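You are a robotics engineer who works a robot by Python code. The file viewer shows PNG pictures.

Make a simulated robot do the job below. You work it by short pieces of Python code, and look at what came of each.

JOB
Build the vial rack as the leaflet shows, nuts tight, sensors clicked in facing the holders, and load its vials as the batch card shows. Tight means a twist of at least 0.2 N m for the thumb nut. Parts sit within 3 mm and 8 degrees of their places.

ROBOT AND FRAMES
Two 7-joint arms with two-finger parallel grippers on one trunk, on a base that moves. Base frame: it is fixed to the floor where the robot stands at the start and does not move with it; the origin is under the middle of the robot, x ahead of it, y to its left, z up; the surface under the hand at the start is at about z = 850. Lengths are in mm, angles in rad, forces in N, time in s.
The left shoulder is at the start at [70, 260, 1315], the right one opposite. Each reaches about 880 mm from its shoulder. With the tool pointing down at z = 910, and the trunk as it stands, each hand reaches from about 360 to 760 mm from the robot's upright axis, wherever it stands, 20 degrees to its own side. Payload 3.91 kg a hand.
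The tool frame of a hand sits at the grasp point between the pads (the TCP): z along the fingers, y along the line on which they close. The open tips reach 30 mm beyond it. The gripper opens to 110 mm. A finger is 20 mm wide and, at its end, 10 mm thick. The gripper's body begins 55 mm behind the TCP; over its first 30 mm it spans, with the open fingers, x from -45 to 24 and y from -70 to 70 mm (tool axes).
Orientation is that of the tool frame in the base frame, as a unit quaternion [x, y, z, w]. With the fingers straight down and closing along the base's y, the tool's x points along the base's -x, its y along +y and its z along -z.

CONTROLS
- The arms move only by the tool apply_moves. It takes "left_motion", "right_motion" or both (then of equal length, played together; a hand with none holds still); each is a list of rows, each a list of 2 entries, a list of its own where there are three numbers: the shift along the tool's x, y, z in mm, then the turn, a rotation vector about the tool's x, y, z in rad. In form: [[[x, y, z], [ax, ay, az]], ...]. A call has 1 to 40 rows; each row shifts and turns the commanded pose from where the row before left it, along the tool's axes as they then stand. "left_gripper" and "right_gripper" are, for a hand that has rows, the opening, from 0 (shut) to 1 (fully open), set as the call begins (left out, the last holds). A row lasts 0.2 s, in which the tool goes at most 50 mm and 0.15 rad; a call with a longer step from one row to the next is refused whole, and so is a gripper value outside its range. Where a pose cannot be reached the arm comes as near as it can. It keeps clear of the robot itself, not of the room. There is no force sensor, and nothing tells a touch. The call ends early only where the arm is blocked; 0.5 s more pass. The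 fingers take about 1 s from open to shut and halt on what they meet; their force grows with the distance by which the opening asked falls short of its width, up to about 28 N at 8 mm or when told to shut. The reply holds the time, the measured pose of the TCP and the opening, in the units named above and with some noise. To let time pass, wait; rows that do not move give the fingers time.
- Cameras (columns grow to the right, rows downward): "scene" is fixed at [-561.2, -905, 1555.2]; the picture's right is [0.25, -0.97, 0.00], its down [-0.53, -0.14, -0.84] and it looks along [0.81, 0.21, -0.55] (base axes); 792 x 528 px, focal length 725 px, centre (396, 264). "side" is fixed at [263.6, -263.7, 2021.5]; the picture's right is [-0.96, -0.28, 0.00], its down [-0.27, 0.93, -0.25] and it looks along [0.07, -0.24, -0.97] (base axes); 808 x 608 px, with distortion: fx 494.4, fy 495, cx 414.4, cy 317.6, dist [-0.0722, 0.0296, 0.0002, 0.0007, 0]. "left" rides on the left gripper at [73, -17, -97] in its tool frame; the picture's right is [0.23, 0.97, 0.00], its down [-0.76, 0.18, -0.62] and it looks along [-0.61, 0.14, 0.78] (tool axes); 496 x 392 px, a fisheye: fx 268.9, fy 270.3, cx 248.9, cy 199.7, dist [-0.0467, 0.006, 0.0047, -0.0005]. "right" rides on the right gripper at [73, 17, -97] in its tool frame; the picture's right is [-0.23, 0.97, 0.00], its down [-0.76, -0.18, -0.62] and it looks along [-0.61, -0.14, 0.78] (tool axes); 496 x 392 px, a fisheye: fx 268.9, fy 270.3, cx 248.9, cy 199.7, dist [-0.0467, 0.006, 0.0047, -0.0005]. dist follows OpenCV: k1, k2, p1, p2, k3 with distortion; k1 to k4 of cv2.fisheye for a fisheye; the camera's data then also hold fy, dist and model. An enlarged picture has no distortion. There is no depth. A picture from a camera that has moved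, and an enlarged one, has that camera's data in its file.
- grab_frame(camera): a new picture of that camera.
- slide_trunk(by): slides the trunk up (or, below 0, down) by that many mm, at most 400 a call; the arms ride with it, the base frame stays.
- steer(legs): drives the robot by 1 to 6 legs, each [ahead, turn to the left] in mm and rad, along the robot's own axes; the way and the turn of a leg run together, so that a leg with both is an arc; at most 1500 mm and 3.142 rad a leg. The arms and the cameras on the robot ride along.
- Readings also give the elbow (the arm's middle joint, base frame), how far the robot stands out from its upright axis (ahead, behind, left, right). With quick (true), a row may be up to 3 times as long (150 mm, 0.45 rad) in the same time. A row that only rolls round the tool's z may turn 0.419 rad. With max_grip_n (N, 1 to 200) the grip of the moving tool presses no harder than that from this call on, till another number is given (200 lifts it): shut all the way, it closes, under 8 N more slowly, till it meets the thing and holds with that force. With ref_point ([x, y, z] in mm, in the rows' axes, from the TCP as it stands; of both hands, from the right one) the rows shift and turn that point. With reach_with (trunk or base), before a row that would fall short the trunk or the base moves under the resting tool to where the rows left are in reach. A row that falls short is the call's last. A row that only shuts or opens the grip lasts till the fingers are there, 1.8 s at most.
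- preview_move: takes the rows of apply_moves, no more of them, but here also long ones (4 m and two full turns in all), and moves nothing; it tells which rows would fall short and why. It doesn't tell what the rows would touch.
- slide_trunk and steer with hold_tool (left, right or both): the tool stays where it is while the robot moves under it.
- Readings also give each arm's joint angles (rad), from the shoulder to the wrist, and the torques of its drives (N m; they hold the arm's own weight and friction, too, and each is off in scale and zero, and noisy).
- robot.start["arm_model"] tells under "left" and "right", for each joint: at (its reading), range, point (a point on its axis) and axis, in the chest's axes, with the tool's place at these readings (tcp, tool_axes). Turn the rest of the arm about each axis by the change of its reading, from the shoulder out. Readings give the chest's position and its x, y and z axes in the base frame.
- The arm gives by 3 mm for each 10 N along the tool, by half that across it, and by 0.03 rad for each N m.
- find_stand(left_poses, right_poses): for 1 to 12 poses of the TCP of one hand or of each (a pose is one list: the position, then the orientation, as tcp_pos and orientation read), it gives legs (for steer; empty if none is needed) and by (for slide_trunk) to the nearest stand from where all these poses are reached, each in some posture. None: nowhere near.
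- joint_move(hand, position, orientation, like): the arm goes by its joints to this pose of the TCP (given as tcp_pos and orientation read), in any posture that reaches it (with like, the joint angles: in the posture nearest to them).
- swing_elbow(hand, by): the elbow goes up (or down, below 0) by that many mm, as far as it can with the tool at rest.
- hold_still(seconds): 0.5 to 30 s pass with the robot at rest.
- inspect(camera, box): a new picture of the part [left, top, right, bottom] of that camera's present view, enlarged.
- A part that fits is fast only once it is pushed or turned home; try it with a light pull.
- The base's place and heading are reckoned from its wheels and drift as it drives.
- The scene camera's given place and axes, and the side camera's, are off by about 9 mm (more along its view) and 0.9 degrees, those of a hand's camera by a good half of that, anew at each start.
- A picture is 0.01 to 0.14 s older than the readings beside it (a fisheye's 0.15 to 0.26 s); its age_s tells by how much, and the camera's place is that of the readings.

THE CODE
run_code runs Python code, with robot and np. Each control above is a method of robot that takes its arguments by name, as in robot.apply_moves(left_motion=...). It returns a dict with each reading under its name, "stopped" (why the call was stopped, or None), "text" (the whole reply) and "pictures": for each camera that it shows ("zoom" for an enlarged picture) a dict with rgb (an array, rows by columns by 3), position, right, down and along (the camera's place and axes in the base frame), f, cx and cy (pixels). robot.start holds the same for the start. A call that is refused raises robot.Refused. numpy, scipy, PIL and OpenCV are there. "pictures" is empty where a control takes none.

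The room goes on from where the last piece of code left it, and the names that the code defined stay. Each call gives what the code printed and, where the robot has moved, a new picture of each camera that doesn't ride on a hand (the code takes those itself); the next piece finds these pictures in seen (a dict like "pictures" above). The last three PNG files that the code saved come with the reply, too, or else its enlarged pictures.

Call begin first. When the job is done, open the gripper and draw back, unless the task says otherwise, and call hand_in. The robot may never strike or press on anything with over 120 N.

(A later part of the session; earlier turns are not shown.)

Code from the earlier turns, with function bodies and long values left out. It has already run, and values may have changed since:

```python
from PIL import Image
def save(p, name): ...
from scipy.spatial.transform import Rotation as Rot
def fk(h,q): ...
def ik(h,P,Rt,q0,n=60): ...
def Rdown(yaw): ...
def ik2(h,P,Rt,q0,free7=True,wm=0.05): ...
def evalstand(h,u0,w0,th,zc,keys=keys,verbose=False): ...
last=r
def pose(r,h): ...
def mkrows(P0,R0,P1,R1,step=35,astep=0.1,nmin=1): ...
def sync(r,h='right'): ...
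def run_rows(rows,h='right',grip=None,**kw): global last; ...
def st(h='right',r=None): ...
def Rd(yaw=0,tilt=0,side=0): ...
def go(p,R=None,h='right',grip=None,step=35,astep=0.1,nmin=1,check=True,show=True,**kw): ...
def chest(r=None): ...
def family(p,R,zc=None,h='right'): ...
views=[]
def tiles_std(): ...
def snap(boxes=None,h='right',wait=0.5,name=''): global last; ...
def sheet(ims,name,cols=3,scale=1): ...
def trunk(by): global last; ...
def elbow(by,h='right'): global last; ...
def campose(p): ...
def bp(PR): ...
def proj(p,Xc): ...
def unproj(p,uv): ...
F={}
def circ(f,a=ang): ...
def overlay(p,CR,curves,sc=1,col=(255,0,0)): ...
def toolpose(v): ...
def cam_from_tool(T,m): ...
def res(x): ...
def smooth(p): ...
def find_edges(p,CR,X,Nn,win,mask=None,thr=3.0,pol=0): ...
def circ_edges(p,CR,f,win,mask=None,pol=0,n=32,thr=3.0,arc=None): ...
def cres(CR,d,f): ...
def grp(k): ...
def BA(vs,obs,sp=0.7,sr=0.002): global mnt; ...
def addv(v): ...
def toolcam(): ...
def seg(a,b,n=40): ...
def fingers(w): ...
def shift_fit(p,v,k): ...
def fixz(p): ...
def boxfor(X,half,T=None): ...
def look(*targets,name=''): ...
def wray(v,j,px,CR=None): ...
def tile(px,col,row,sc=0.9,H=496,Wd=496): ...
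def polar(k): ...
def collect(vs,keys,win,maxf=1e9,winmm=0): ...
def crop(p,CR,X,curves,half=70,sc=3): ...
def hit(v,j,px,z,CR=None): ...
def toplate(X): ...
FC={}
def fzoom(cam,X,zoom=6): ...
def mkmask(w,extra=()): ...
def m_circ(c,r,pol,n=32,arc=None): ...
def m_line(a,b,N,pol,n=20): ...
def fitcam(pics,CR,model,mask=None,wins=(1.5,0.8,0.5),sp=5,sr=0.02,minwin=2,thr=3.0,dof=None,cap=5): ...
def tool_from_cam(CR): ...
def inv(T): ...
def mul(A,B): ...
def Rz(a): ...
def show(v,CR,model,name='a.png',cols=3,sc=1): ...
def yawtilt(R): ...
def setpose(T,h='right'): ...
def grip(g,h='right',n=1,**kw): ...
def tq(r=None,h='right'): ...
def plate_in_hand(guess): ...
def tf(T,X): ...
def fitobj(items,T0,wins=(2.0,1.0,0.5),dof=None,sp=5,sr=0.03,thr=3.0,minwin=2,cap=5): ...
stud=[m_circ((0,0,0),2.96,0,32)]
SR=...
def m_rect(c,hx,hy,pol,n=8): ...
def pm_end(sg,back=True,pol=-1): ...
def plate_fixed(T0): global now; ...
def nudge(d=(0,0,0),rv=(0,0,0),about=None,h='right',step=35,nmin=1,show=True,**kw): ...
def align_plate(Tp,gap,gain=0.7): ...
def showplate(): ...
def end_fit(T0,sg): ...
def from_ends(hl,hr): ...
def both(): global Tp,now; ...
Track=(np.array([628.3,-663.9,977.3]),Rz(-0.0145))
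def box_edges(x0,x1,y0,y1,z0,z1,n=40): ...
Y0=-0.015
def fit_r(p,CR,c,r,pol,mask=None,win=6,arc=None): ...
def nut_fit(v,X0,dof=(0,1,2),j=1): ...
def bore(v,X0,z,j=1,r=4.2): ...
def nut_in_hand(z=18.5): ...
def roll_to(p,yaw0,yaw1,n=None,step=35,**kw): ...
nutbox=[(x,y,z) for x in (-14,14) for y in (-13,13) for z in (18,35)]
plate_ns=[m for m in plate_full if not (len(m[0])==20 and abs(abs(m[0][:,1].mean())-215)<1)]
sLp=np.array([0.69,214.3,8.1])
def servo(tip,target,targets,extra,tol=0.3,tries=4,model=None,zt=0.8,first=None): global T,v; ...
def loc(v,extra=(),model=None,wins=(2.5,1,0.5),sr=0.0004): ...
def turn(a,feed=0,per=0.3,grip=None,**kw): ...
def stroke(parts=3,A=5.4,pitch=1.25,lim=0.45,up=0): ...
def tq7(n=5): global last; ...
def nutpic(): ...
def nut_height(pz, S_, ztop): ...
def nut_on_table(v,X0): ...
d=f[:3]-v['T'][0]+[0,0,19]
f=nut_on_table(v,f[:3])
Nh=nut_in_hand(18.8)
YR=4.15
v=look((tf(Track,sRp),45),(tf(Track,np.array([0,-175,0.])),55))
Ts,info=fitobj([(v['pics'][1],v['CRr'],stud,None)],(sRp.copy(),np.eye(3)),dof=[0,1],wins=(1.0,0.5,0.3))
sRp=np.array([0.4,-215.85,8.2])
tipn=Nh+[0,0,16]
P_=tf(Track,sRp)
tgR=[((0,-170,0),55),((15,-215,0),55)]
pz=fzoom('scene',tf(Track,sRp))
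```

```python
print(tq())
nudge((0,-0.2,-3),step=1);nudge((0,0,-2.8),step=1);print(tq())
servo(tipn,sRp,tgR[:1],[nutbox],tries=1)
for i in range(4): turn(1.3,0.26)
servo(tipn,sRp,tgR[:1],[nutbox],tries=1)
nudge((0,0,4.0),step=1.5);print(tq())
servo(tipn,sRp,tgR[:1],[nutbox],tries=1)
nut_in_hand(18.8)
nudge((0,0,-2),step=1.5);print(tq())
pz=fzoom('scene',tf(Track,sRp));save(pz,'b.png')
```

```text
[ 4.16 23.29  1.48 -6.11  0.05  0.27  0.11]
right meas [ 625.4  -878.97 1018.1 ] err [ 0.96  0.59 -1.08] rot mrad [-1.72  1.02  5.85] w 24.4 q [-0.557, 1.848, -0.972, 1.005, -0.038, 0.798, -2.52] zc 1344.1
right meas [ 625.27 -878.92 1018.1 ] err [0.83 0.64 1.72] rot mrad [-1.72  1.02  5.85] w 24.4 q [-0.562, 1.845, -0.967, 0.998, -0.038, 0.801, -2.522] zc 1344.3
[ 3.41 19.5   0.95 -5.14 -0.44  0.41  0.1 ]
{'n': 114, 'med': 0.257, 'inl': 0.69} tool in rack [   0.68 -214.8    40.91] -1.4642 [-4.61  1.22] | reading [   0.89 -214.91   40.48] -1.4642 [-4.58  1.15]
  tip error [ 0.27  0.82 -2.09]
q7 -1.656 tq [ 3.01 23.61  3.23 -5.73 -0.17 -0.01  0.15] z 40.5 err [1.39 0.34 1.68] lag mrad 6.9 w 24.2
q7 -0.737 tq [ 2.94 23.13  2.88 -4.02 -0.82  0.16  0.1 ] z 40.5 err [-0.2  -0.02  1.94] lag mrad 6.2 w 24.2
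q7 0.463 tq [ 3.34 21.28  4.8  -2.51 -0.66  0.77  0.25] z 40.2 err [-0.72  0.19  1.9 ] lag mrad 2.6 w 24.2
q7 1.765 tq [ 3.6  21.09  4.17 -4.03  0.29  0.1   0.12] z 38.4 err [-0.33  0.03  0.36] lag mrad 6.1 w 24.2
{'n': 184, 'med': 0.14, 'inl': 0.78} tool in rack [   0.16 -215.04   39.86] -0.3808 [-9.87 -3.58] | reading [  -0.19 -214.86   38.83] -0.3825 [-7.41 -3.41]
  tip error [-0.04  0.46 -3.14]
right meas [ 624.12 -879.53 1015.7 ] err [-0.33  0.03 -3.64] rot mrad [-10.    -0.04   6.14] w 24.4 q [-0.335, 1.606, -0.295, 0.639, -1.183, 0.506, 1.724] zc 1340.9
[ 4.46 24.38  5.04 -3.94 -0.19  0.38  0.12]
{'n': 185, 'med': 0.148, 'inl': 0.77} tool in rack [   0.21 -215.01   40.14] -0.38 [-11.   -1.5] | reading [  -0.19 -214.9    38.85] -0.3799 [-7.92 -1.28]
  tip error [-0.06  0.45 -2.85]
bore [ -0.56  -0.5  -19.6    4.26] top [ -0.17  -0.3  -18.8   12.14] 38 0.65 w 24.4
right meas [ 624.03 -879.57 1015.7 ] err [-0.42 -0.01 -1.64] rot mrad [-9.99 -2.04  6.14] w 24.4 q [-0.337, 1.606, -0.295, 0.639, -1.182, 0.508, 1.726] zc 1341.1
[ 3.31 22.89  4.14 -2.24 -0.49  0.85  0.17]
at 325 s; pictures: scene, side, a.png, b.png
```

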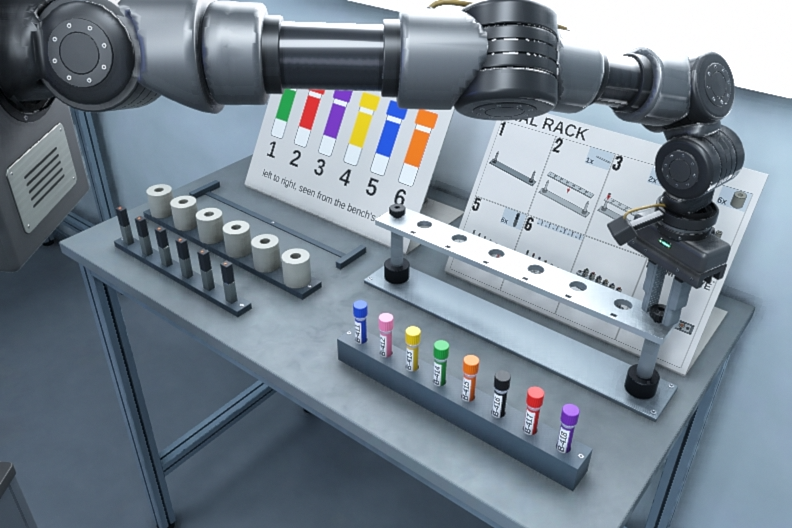

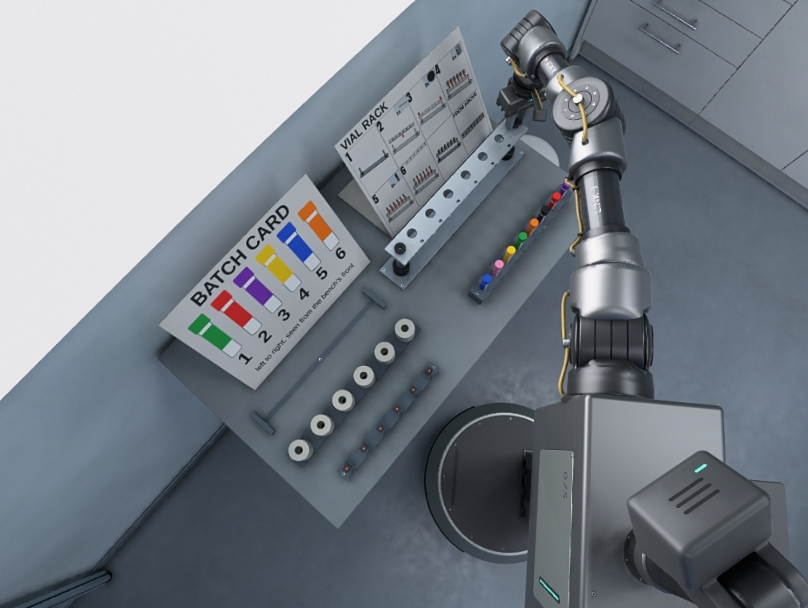

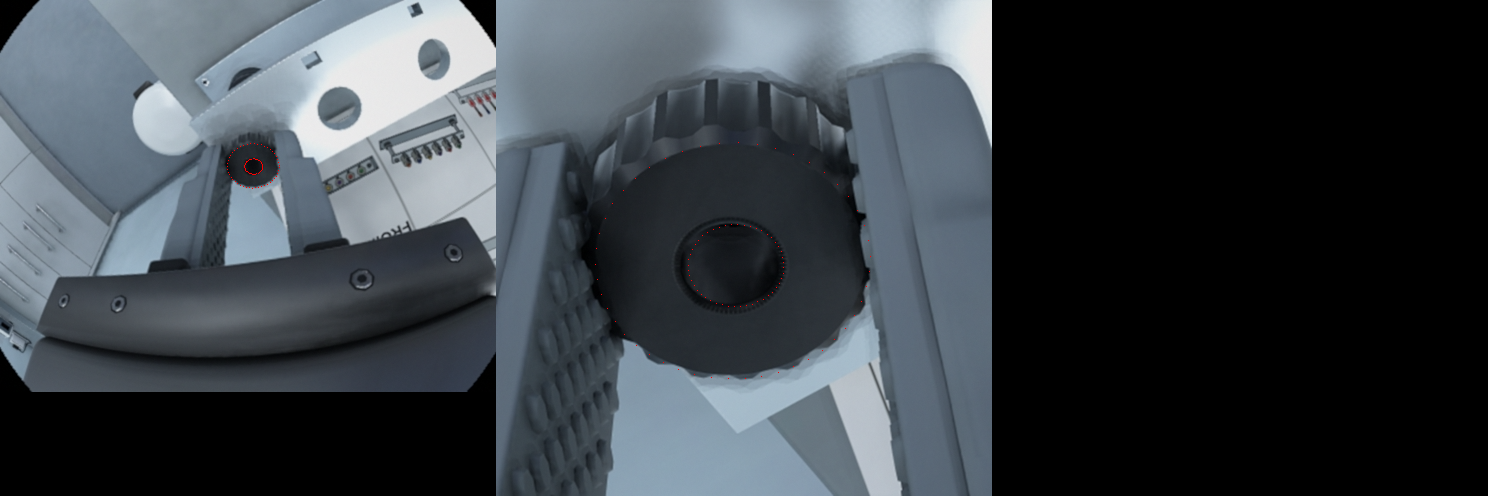

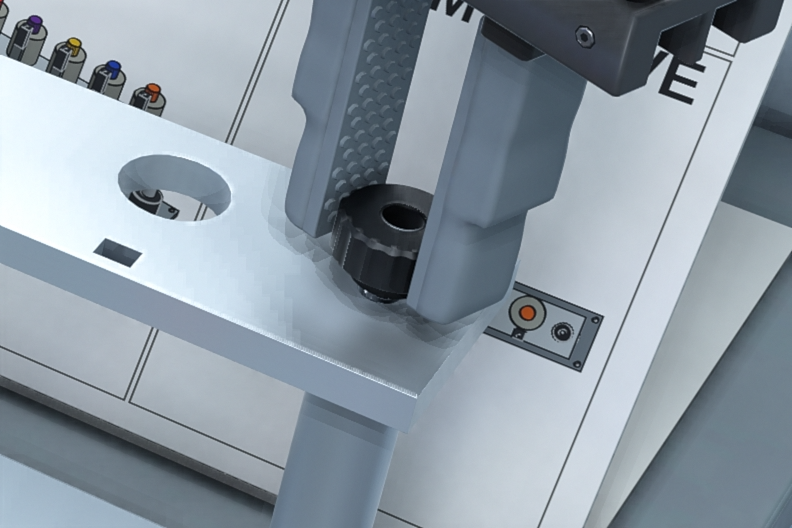

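```python
nudge((0,0,-1.0),show=False)
for k in range(3):
    d=stroke(3,A=5.0,lim=0.36,up=0.5)
    servo(tipn,sRp,tgR[:1],[nutbox],tries=1)
    pz=fzoom('scene',tf(Track,sRp))
    if d: print('torque up');break
nut_in_hand(18.8);save(pz,'b.png')
```

```text
q7 -2.190 tq [ 4.55 21.76  1.19 -6.57  0.15  0.2   0.13] z 37.7 err [-0.33  0.79 -1.84] lag mrad 3.3 w 41.4
q7 -1.004 tq [ 3.44 25.38  1.55 -6.01 -0.8   0.24  0.11] z 37.3 err [ 2.   -0.05 -1.91] lag mrad 6.2 w 24.9
q7 0.218 tq [ 3.54 25.68  4.58 -4.6  -0.23  0.51  0.14] z 37.0 err [-0.43 -0.23 -1.87] lag mrad -5.5 w 24.9
q7 1.784 tq [ 4.38 28.66  4.91 -5.3   0.39  0.15  0.13] z 36.2 err [-0.2  -0.78 -2.34] lag mrad 3.5 w 24.9
{'n': 184, 'med': 0.132, 'inl': 0.76} tool in rack [   0.05 -215.13   36.75] -0.3837 [-4.84  4.01] | reading [  -0.83 -215.48   35.88] -0.3841 [-2.04  4.17]
  tip error [-0.42  0.55 -6.25]
q7 -2.276 tq [ 4.8  21.97  1.06 -6.06  0.14  0.21  0.1 ] z 38.2 err [-0.62  0.45 -0.84] lag mrad 6.0 w 41.8
q7 -1.075 tq [ 3.15 24.41  2.7  -4.51 -0.9   0.85  0.14] z 37.7 err [-0.09 -0.52 -1.01] lag mrad 4.3 w 24.9
q7 0.145 tq [ 2.58 25.99  4.12 -4.39 -1.11  0.3   0.15] z 36.8 err [ 1.13 -0.32 -1.58] lag mrad 3.4 w 24.3
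q7 1.702 tq [ 3.33 26.93  4.25 -4.22 -1.03 -0.02  0.19] z 36.5 err [ 1.04 -0.36 -1.55] lag mrad 6.1 w 24.3
{'n': 184, 'med': 0.15, 'inl': 0.74} tool in rack [   0.47 -215.27   36.95] -0.3788 [-8.21 -4.11] | reading [   0.41 -216.26   36.86] -0.3791 [-6.36 -3.9 ]
  tip error [ 0.29  0.29 -6.05]
q7 -2.196 tq [ 4.5  21.94  1.19 -5.93  0.04  0.17  0.15] z 37.2 err [-1.2   0.53 -1.35] lag mrad 7.7 w 41.4
q7 -1.005 tq [ 3.37 23.42  2.97 -3.85 -0.37  0.84  0.14] z 37.4 err [ 1.64  0.01 -0.82] lag mrad 1.7 w 24.6
q7 0.182 tq [ 3.44 25.9   4.34 -3.45 -1.42  1.16  0.19] z 37.1 err [ 1.33 -0.02 -0.79] lag mrad 0.8 w 24.6
q7 1.726 tq [ 3.1  25.93  4.09 -3.78 -0.94  0.54  0.15] z 36.3 err [ 0.88  0.01 -1.25] lag mrad -0.2 w 24.6
{'n': 181, 'med': 0.166, 'inl': 0.76} tool in rack [   0.4  -215.22   36.57] -0.3827 [-7.75 -0.74] | reading [   0.31 -215.4    36.61] -0.3858 [-7.21 -0.52]
  tip error [ 0.1   0.36 -6.43]
bore [ -0.68  -0.32 -19.6    4.32] top [ -0.04  -0.01 -18.8   11.92] 49 0.2 w 24.6
at 362 s; pictures: scene, side, a.png, b.png
```

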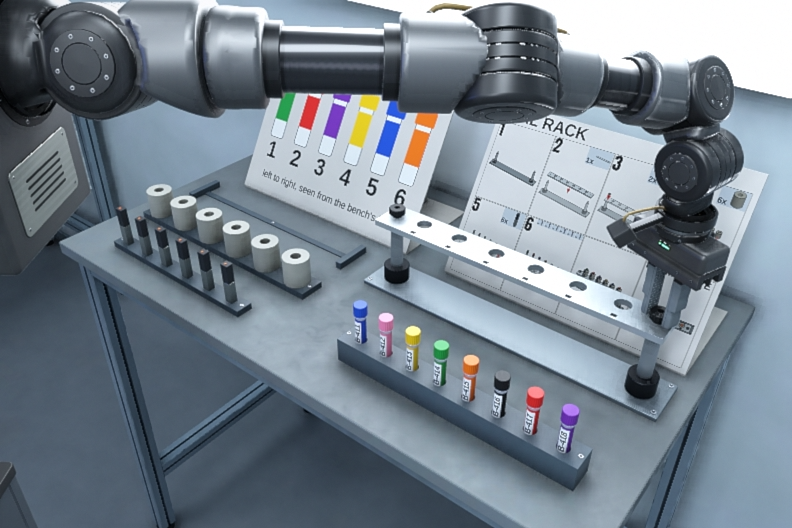

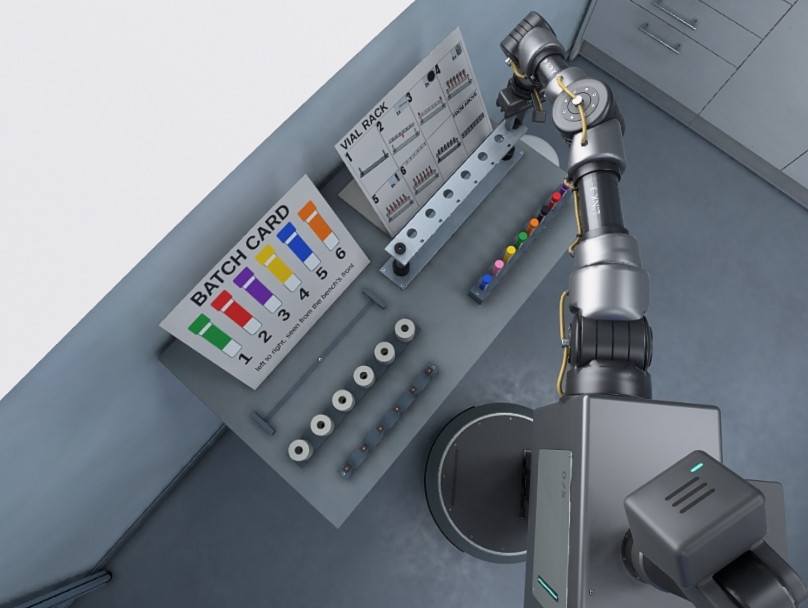

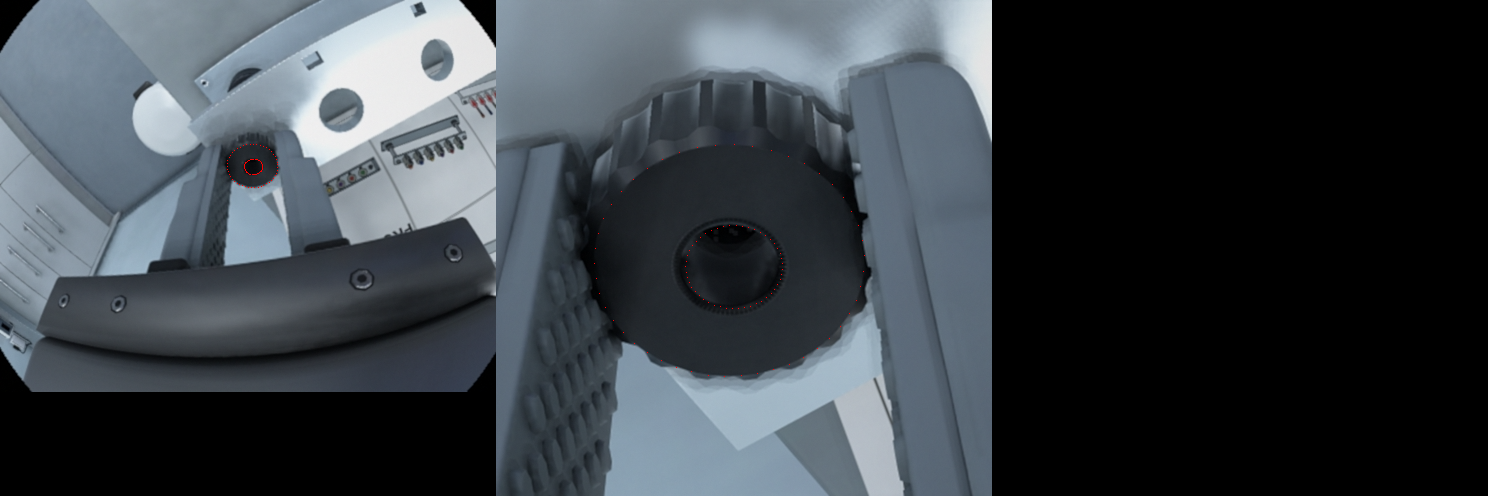

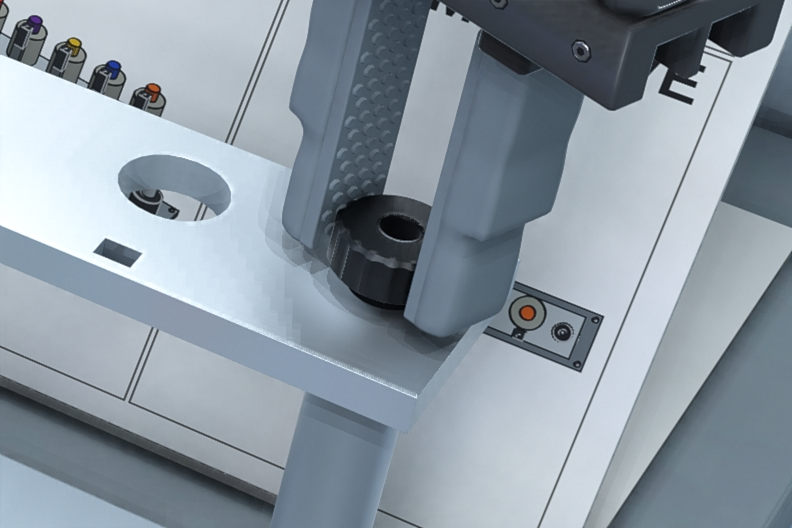

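```python
nudge((0,0,-1.0),show=False)
done=stroke(4,A=5.0,lim=0.33)
if not done: done=stroke(8,A=5.0,lim=0.33)
print(done)
ims=[];nutpic()
for i in range(2): turn(0.12,0,per=0.06);nutpic()
sheet([np.clip((i/255.)**0.6*255,0,255).astype(np.uint8) for i in ims],'a.png')
servo(tipn,sRp,tgR[:1],[nutbox],tries=1)
```

```text
q7 -2.194 tq [ 5.1  21.05  1.33 -6.53  0.    0.31  0.16] z 36.4 err [-0.16 -0.11 -0.15] lag mrad 5.0 w 41.7
q7 -1.302 tq [ 3.02 23.89  1.71 -5.86 -0.88  0.57  0.19] z 36.0 err [ 1.68 -0.08 -0.3 ] lag mrad 10.7 w 25.0
q7 -0.473 tq [ 2.98 24.15  3.39 -4.12 -1.23  0.67  0.13] z 35.8 err [ 1.3  -0.46 -0.26] lag mrad 8.2 w 25.0
q7 0.517 tq [ 2.09 26.45  3.79 -3.27 -1.76  0.75  0.21] z 36.7 err [1.34 0.21 0.89] lag mrad 5.0 w 24.9
q7 1.751 tq [ 3.   27.61  4.48 -5.15 -0.2  -0.24  0.27] z 36.5 err [1.26 0.39 0.94] lag mrad 12.4 w 24.9
q7 -2.135 tq [ 5.2  19.96  0.14 -6.58  0.1   0.27  0.13] z 36.9 err [-0.63 -0.53  1.34] lag mrad 10.5 w 41.5
q7 -1.688 tq [ 4.71 24.04  1.19 -5.83 -0.1   0.38  0.36] z 36.6 err [-0.42 -0.77  1.17] lag mrad 11.4 w 24.9
True
q7 -1.606 tq [ 4.27 22.73  1.16 -5.13 -0.4   0.78  0.38] z 36.6 err [-0.46 -0.68  1.17] lag mrad 17.2 w 24.9
q7 -1.520 tq [ 4.92 24.19  2.27 -6.46 -0.2   0.63  0.47] z 36.6 err [-0.46 -0.68  1.17] lag mrad 18.2 w 24.9
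{'n': 206, 'med': 0.163, 'inl': 0.83} tool in rack [   0.35 -215.79   35.87] -2.5205 [-4.19  1.21] | reading [  -0.53 -216.56   35.99] -2.5212 [-4.3   1.12]
  tip error [-0.14 -0.15 -7.13]
at 383 s; pictures: scene, side, a.png
```

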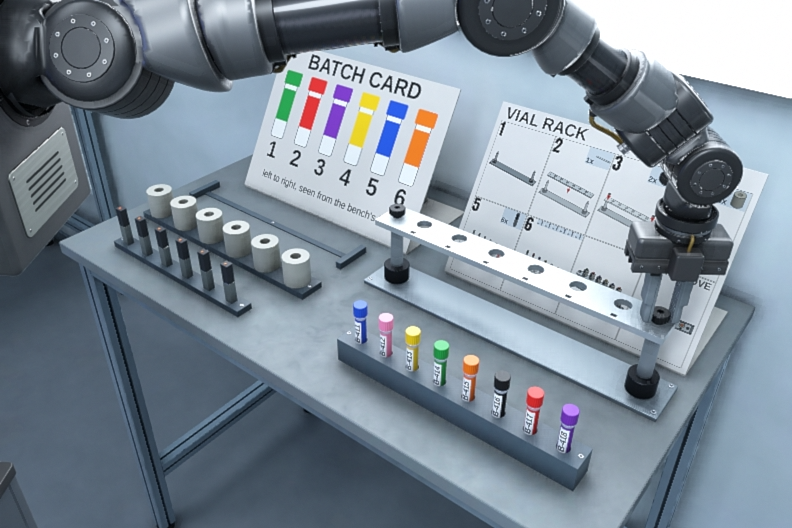

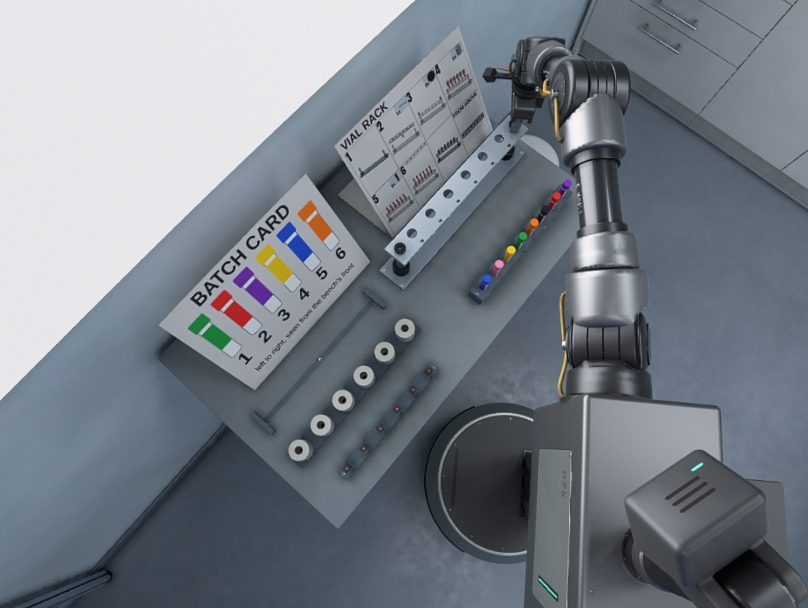

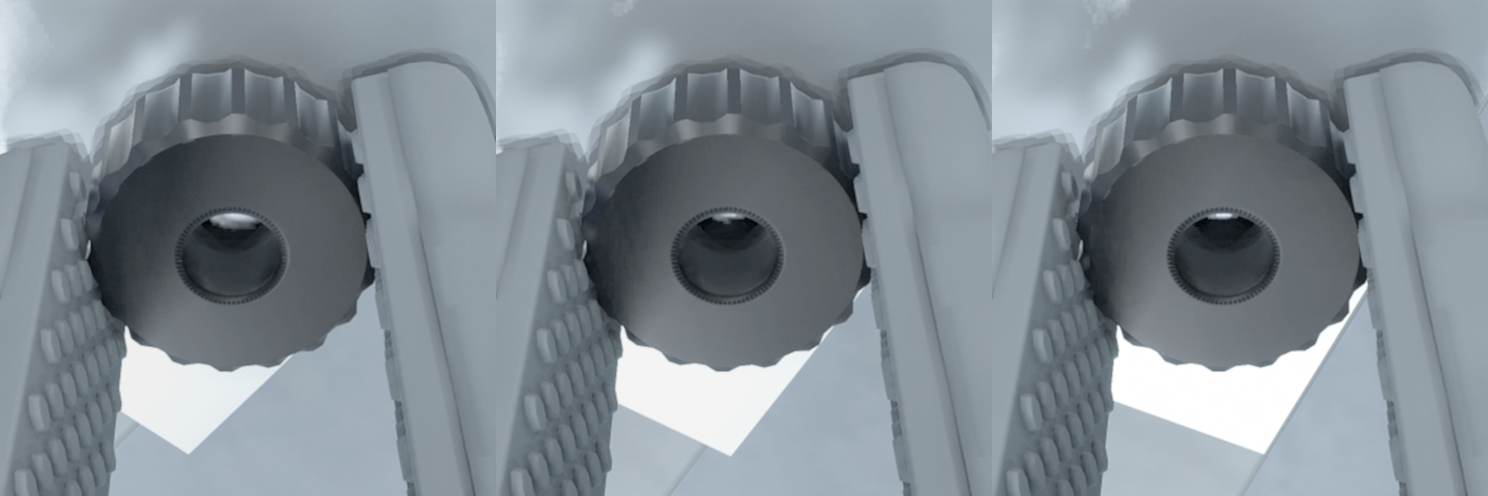

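```python
for i in range(4): turn(0.3,0,per=0.1)
ims=[];nutpic()
for i in range(2): turn(0.12,0,per=0.06);nutpic()
sheet([np.clip((i/255.)**0.6*255,0,255).astype(np.uint8) for i in ims],'a.png')
grip(0.38);print(tq())
nudge((0,0,45),step=20)
pz=fzoom('scene',tf(Track,sRp))
Xn,info=nut_height(pz,SR[0],SR[0][2]-8.5+16);print('nut top over plate',Xn[2]-(SR[0][2]-8.5),info)
Image.fromarray(crop(pz,FC['scene'],Xn-[0,0,8],[circ(np.r_[Xn,11.9]),circ(np.r_[Xn[:2],SR[0][2]-8.5,8.5])],120,2)).save('b.png')
```

```text
q7 -1.304 tq [ 4.77 25.99  2.05 -6.74 -0.18  0.44  0.4 ] z 36.6 err [-1.09 -0.73  1.17] lag mrad 11.8 w 24.6
q7 -1.093 tq [ 4.12 24.75  3.32 -6.14 -0.11  0.64  0.41] z 36.8 err [-1.21 -0.46  1.37] lag mrad 17.1 w 24.8
q7 -0.878 tq [ 4.46 26.51  2.71 -7.3  -0.05  0.28  0.37] z 36.9 err [-1.01 -0.15  1.47] lag mrad 11.5 w 24.8
q7 -0.672 tq [ 3.19 28.06  3.04 -7.56 -0.69 -0.15  0.51] z 37.0 err [-0.74 -0.04  1.57] lag mrad 19.5 w 24.7
q7 -0.592 tq [ 3.65 28.53  3.1  -8.02 -0.62 -0.35  0.44] z 36.1 err [0.02 0.73 0.67] lag mrad 21.1 w 24.8
q7 -0.503 tq [ 3.28 26.77  3.16 -6.63 -0.56  0.1   0.33] z 36.3 err [-0.    1.04  0.87] lag mrad 14.0 w 24.7
[ 3.64 26.16  3.92 -5.95 -0.01  0.32  0.04]
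right meas [ 623.73 -880.13 1059.9 ] err [-0.72 -0.57  2.17] rot mrad [-8.24 -0.21  4.05] w 41.8 q [-0.099, 1.831, -0.972, 0.974, -0.689, 0.754, -0.496] zc 1344.0
nut top over plate 16.26838993762749 [(84, 0.27)]
at 391 s; pictures: scene, side, a.png, b.png
```

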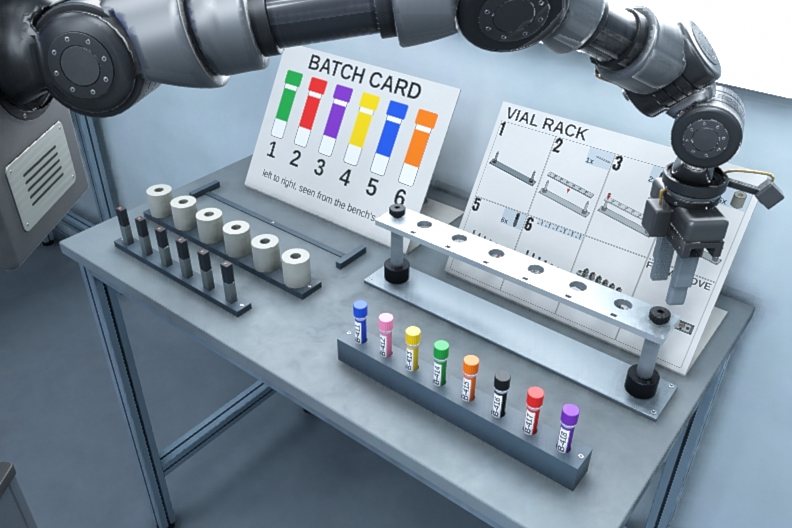

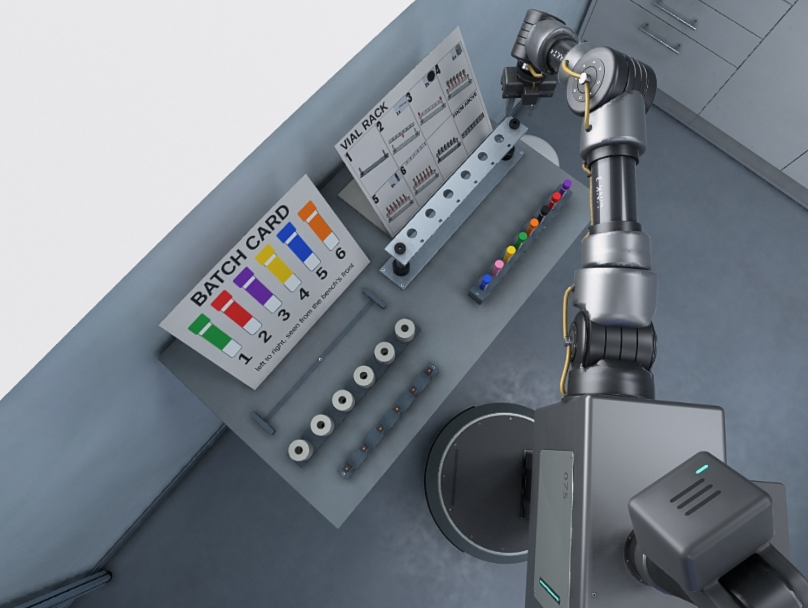

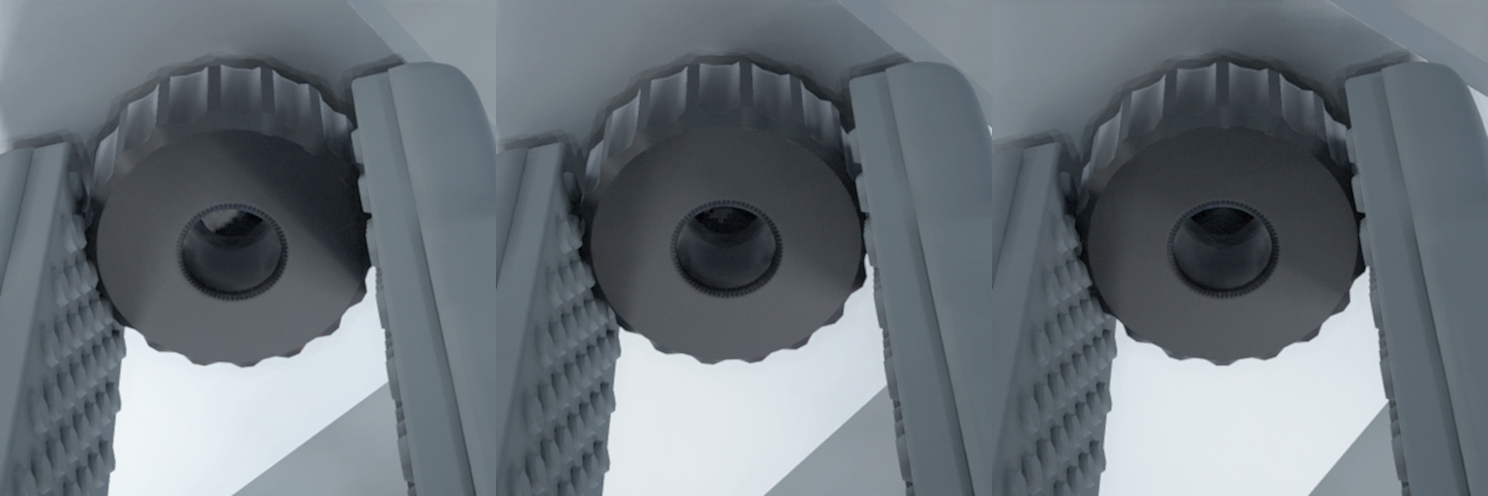

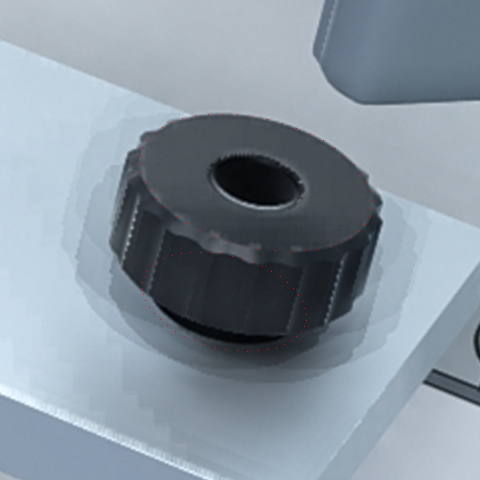

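```python
sync(last)
def fix_branch(target=12):
    dz=last['right_elbow'][2]-last['chest position'][2]
    if last['right_joint angles'][0]<1.05 and dz>target+10: elbow(float(target-dz))
def set_trunk(zc):
    d=zc-last['chest position'][2]
    if abs(d)>12: trunk(float(d))
go((590,-760,1065),Rd(1.8),astep=0.14);set_trunk(1400)
go((580,-620,1085),Rd(1.8));fix_branch()
P_=tf(Track,sLp)
go((P_[0],P_[1],1050),Rd(2.2))
servo((0,0,0),np.r_[sLp[:2],60],[((-20,185,0),50)],[],tol=0.6,tries=2)
nudge((0,0,-25.5),step=8)
servo((0,0,0),np.r_[sLp[:2],34.5],[((-20,185,0),50)],[nutbox],tol=0.6,tries=2)
grip(0);ims=[];nutpic()
for i in range(2): turn(0.12,0,per=0.06);nutpic()
turn(0.5,0,per=0.12)
sheet([np.clip((i/255.)**0.6*255,0,255).astype(np.uint8) for i in ims],'a.png')
grip(0.38);print(tq());nudge((0,0,45),step=20)
```

```text
right meas [ 589.17 -759.88 1063.5 ] err [-0.83  0.12 -1.5 ] rot mrad [-0.9  -1.79 -3.27] w 41.8 q [0.347, 1.96, -1.093, 1.58, -0.846, 0.36, 0.227] zc 1344.0
right meas [ 590.34 -758.29 1119.4 ] err [ 0.34  1.71 -1.6 ] rot mrad [ 1.79 -0.9  -1.73] w 41.8 q [0.347, 1.96, -1.093, 1.58, -0.846, 0.361, 0.225] zc 1397.5
right meas [ 581.25 -620.85 1087.  ] err [ 1.25 -0.85  2.  ] rot mrad [-0.9  -1.79 -1.73] w 41.8 q [0.333, 1.819, -0.84, 1.915, -1.028, 0.059, 0.576] zc 1397.6
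right meas [ 579.17 -621.31 1087.6 ] err [-0.83 -1.31  2.6 ] rot mrad [ 1.79 -0.9  -0.45] w 41.8 q [1.154, 1.733, -1.414, 1.887, -1.307, -0.016, 0.513] zc 1398.7
elbow [65.2, -845.2, 1415.4] None
right meas [ 631.26 -451.49 1052.  ] err [-0.84 -1.86  2.  ] rot mrad [4.39 0.87 3.43] w 41.8 q [1.323, 1.295, -1.531, 1.819, -1.393, -0.112, 0.464] zc 1393.6
{'n': 139, 'med': 0.232, 'inl': 0.82} tool in rack [ -0.37 213.98  74.16] 2.2196 [ 3.76 -0.09] | reading [ -0.79 212.88  73.87] 2.2149 [ 3.55 -0.15]
  tip error [-1.06 -0.32 14.16]
{'n': 130, 'med': 0.269, 'inl': 0.82} tool in rack [  1.3  213.99  59.02] 2.218 [ 3.93 -0.34] | reading [  1.41 214.14  59.17] 2.2151 [ 3.7  -0.45]
  tip error [ 0.61 -0.31 -0.98]
right meas [ 632.47 -448.24 1008.7 ] err [-0.69  1.09 -1.64] rot mrad [ 1.93 -0.53 -0.95] w 41.8 q [1.23, 1.26, -1.555, 1.756, -1.283, -0.155, 0.426] zc 1393.5
{'n': 110, 'med': 0.241, 'inl': 0.79} tool in rack [  1.18 216.11  32.3 ] 2.2195 [ 3.19 -0.25] | reading [  1.63 215.76  31.98] 2.2145 [ 3.   -0.43]
  tip error [ 0.49  1.81 -2.2 ]
{'n': 111, 'med': 0.229, 'inl': 0.78} tool in rack [  1.35 214.09  34.52] 2.2177 [ 4.67 -0.5 ] | reading [  1.   214.19  35.17] 2.2152 [ 4.5  -0.69]
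  tip error [ 0.66 -0.21  0.02]
q7 0.531 tq [14.05  6.08 10.25 -0.44  0.38  0.29  0.42] z 34.9 err [-0.88  0.73 -0.34] lag mrad 11.2 w 24.6
q7 0.660 tq [13.55  6.74  9.63  0.56  0.57  0.21  0.36] z 35.3 err [-1.23  0.8   0.06] lag mrad 6.7 w 24.7
q7 1.150 tq [12.2   7.    9.4  -0.23  0.13  0.17  0.42] z 34.4 err [-1.44 -0.49 -0.84] lag mrad 8.9 w 25.0
[12.26  6.45  8.61  0.44  0.14  0.24  0.17]
right meas [ 631.79 -452.46 1057.3 ] err [-0.86 -1.33 -0.24] rot mrad [ 1.19  1.61 -1.06] w 41.9 q [1.346, 1.299, -1.552, 1.822, -1.391, -0.105, 1.21] zc 1397.9
at 410 s; pictures: scene, side, a.png
```

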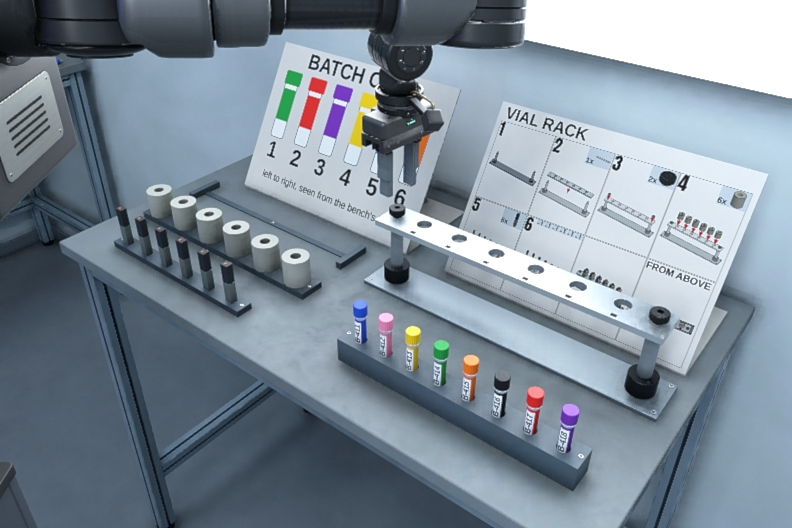

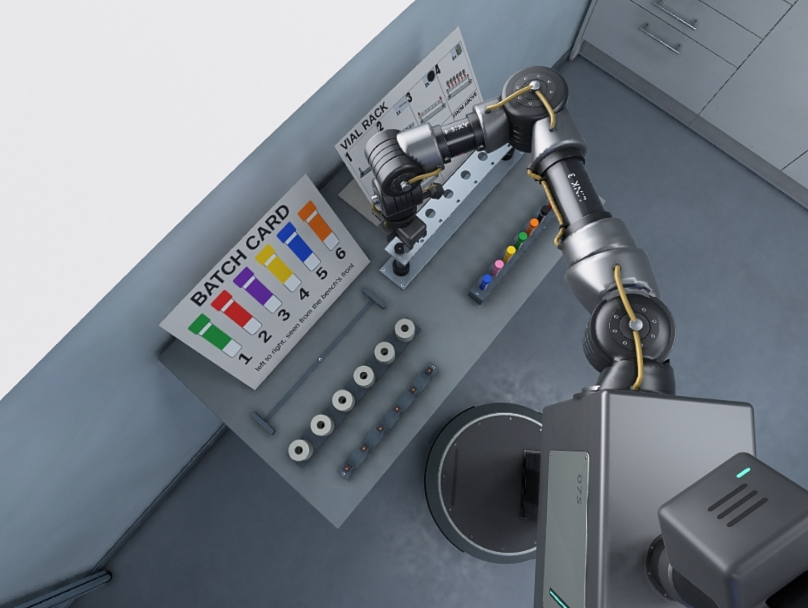

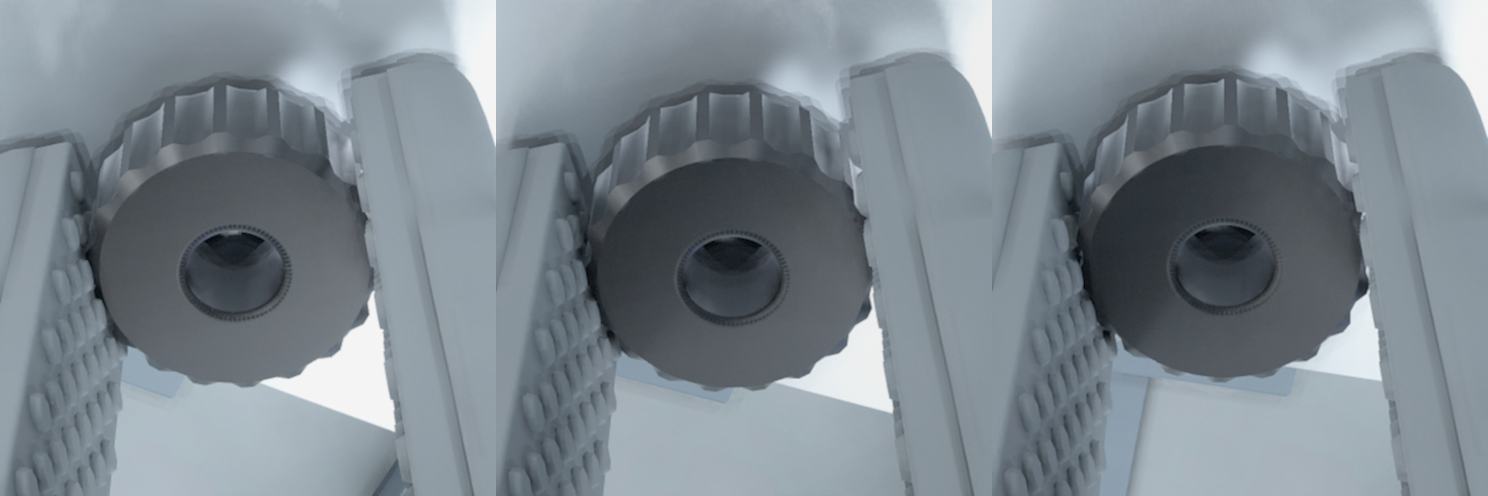

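```python
sync(last)
HY=np.pi/2-0.0145
hold_model=[m_circ((0,0,0),8.77,1,32),m_circ((0,0,-0.35),22.9,-1,64)]
def holder_fit(v,X0,dof=(0,1,2)):
    j=len(v['pics'])-1;m=mkmask(v['w'])
    T,info=fitobj([(v['pics'][j],v['CR'],hold_model,m)],(np.array(X0,float),np.eye(3)),dof=[0,1],wins=(3,1.5))
    T,info=fitobj([(v['pics'][j],v['CR'],hold_model,m)],T,dof=list(dof),wins=(1,0.6,0.4))
    print('holder',T[0],info,'rel',T[0]-v['T'][0]);return T[0]
def above_holder(i):
    X=F['hb%d'%i][:3].copy()
    go((X[0],X[1],1000),Rd(HY),grip=0.62,show=False)
    go((X[0],X[1],952),Rd(HY),step=20,show=False)
    v=look((X,62));views.pop();X=holder_fit(v,X,(0,1));return v,X
go((560,-360,1060),Rd(HY))
v,X=above_holder(6)
sheet([overlay(p,v['CR'],[X+m[0] for m in hold_model]) for p in v['pics']],'a.png')
```

```text
right meas [ 560.32 -360.77 1062.8 ] err [ 0.32 -0.77  2.8 ] rot mrad [ 2.22 -3.89  4.21] w 41.9 q [1.639, 1.105, -1.95, 2.124, -1.278, -0.143, 1.588] zc 1398.1
holder [ 518.97 -328.5   910.23] [(94, 0.19)] rel [  1.39  -0.27 -41.03]
at 414 s; pictures: scene, side, a.png
```

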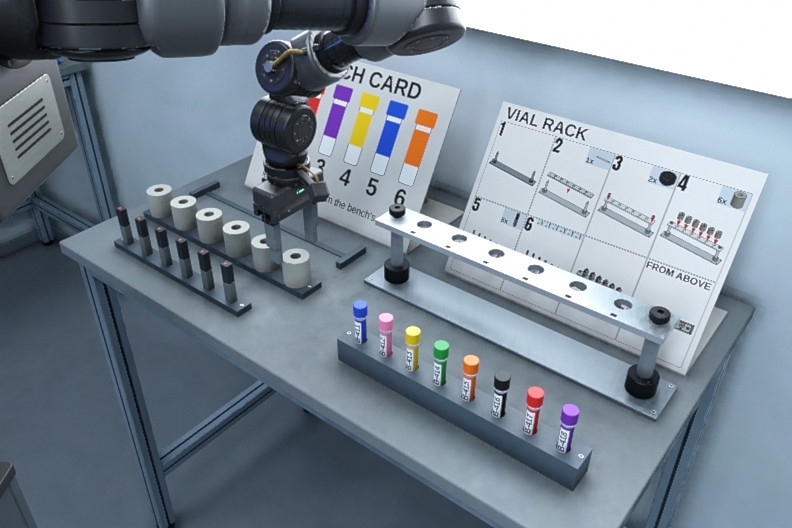

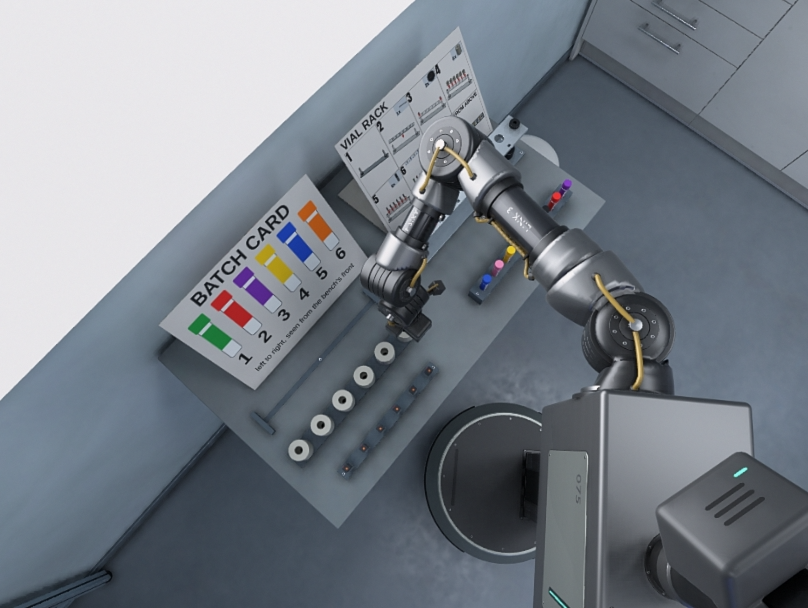

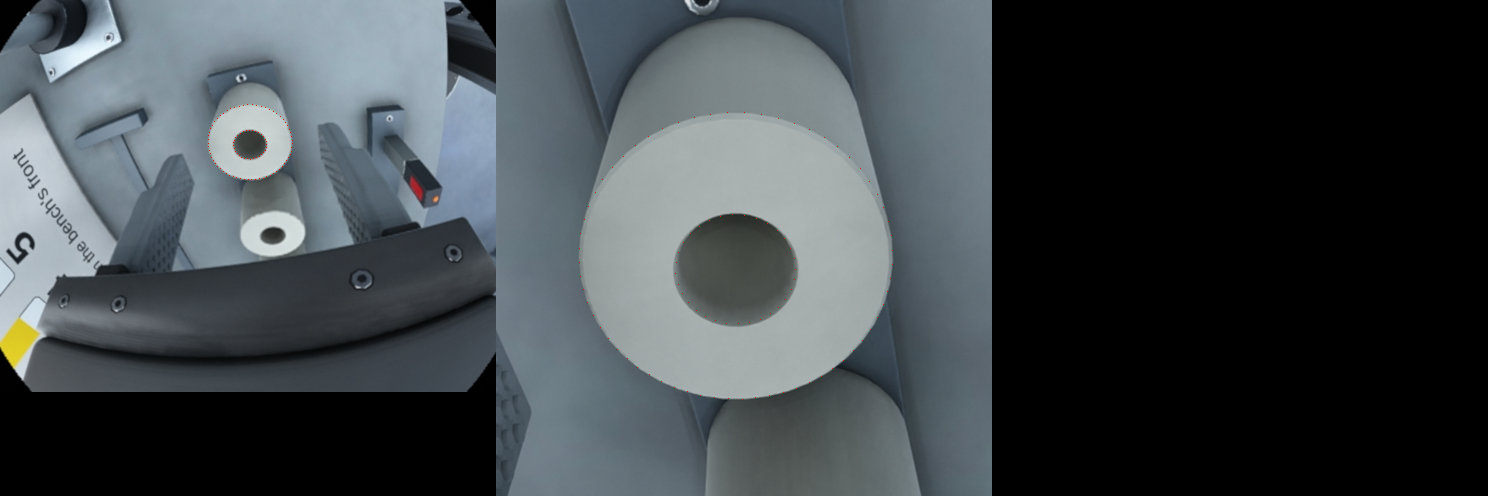

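```python
Fl=np.diag([1,-1,-1.])
def in_hand(model,X0,box,dof=(0,1,2),wins=(2,1,0.5),thr=3.0,mask=True,R0=None):
    v=snap([box]);fixz(v['pics'][1]);addv(v);views.pop();tc=toolcam();CR=(Fl@tc[0],Fl@tc[1])
    m=mkmask(v['w']) if mask else None
    T,info=fitobj([(v['pics'][1],CR,model,m)],(Fl@np.array(X0,float),np.eye(3) if R0 is None else R0),dof=list(dof),wins=wins,thr=thr,sr=0.01)
    print('in hand',Fl@T[0],Fl@Rot.from_matrix(T[1]).as_rotvec()*1e3,info,'w',v['w'])
    v['ims']=[overlay(p,CR,[tf(T,m_[0]) for m_ in model]) for p in v['pics']]
    return Fl@T[0],Fl@T[1]@Fl,v
def grab_holder(v,X):
    d=X-v['T'][0]+[0,0,4];nudge(d,step=10,show=False)
    v=look((X,80));views.pop();X=holder_fit(v,X,(0,1));d=X-v['T'][0]+[0,0,4]
    assert np.abs(d).max()<5
    if np.abs(d).max()>0.6: nudge(d,show=False)
    grip(0);print('w',last['right_gripper_width']);assert 43<last['right_gripper_width']<47
    nudge((0,0,16),step=4,show=False);print(tq());nudge((0,0,50),step=20)
    return in_hand(hold_model,(0,0,4),[165,105,345,285])
Hh,Hr,vh=grab_holder(v,X)
vv=addv(snap([]));views.pop();Xh=tf(vv['T'],Hh)
pz=fzoom('scene',Xh-[0,0,30])
sheet(vh['ims']+[crop(pz,FC['scene'],Xh-[0,0,30],[circ(np.r_[Xh,23]),circ(np.r_[Xh-[0,0,50],23]),circ(np.r_[Xh-[0,0,60],11.5])],165,2)],'a.png')
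```

```text
holder [ 519.7  -327.88  910.23] [(87, 0.37)] rel [ 0.32 -0.86 -3.8 ]
w 45.3
[16.07  2.96  7.48  1.44 -0.04  0.33  0.16]
right meas [ 521.74 -329.38  981.3 ] err [ 1.32 -0.21  0.13] rot mrad [ 2.22 -3.89  4.21] w 45.3 q [1.424, 0.962, -1.995, 2.087, -1.122, -0.337, 1.662] zc 1395.8
in hand [-0.03  0.01  3.86] [0. 0. 0.] [(59, 0.71)] w 45.3
at 421 s; pictures: scene, side, a.png
```

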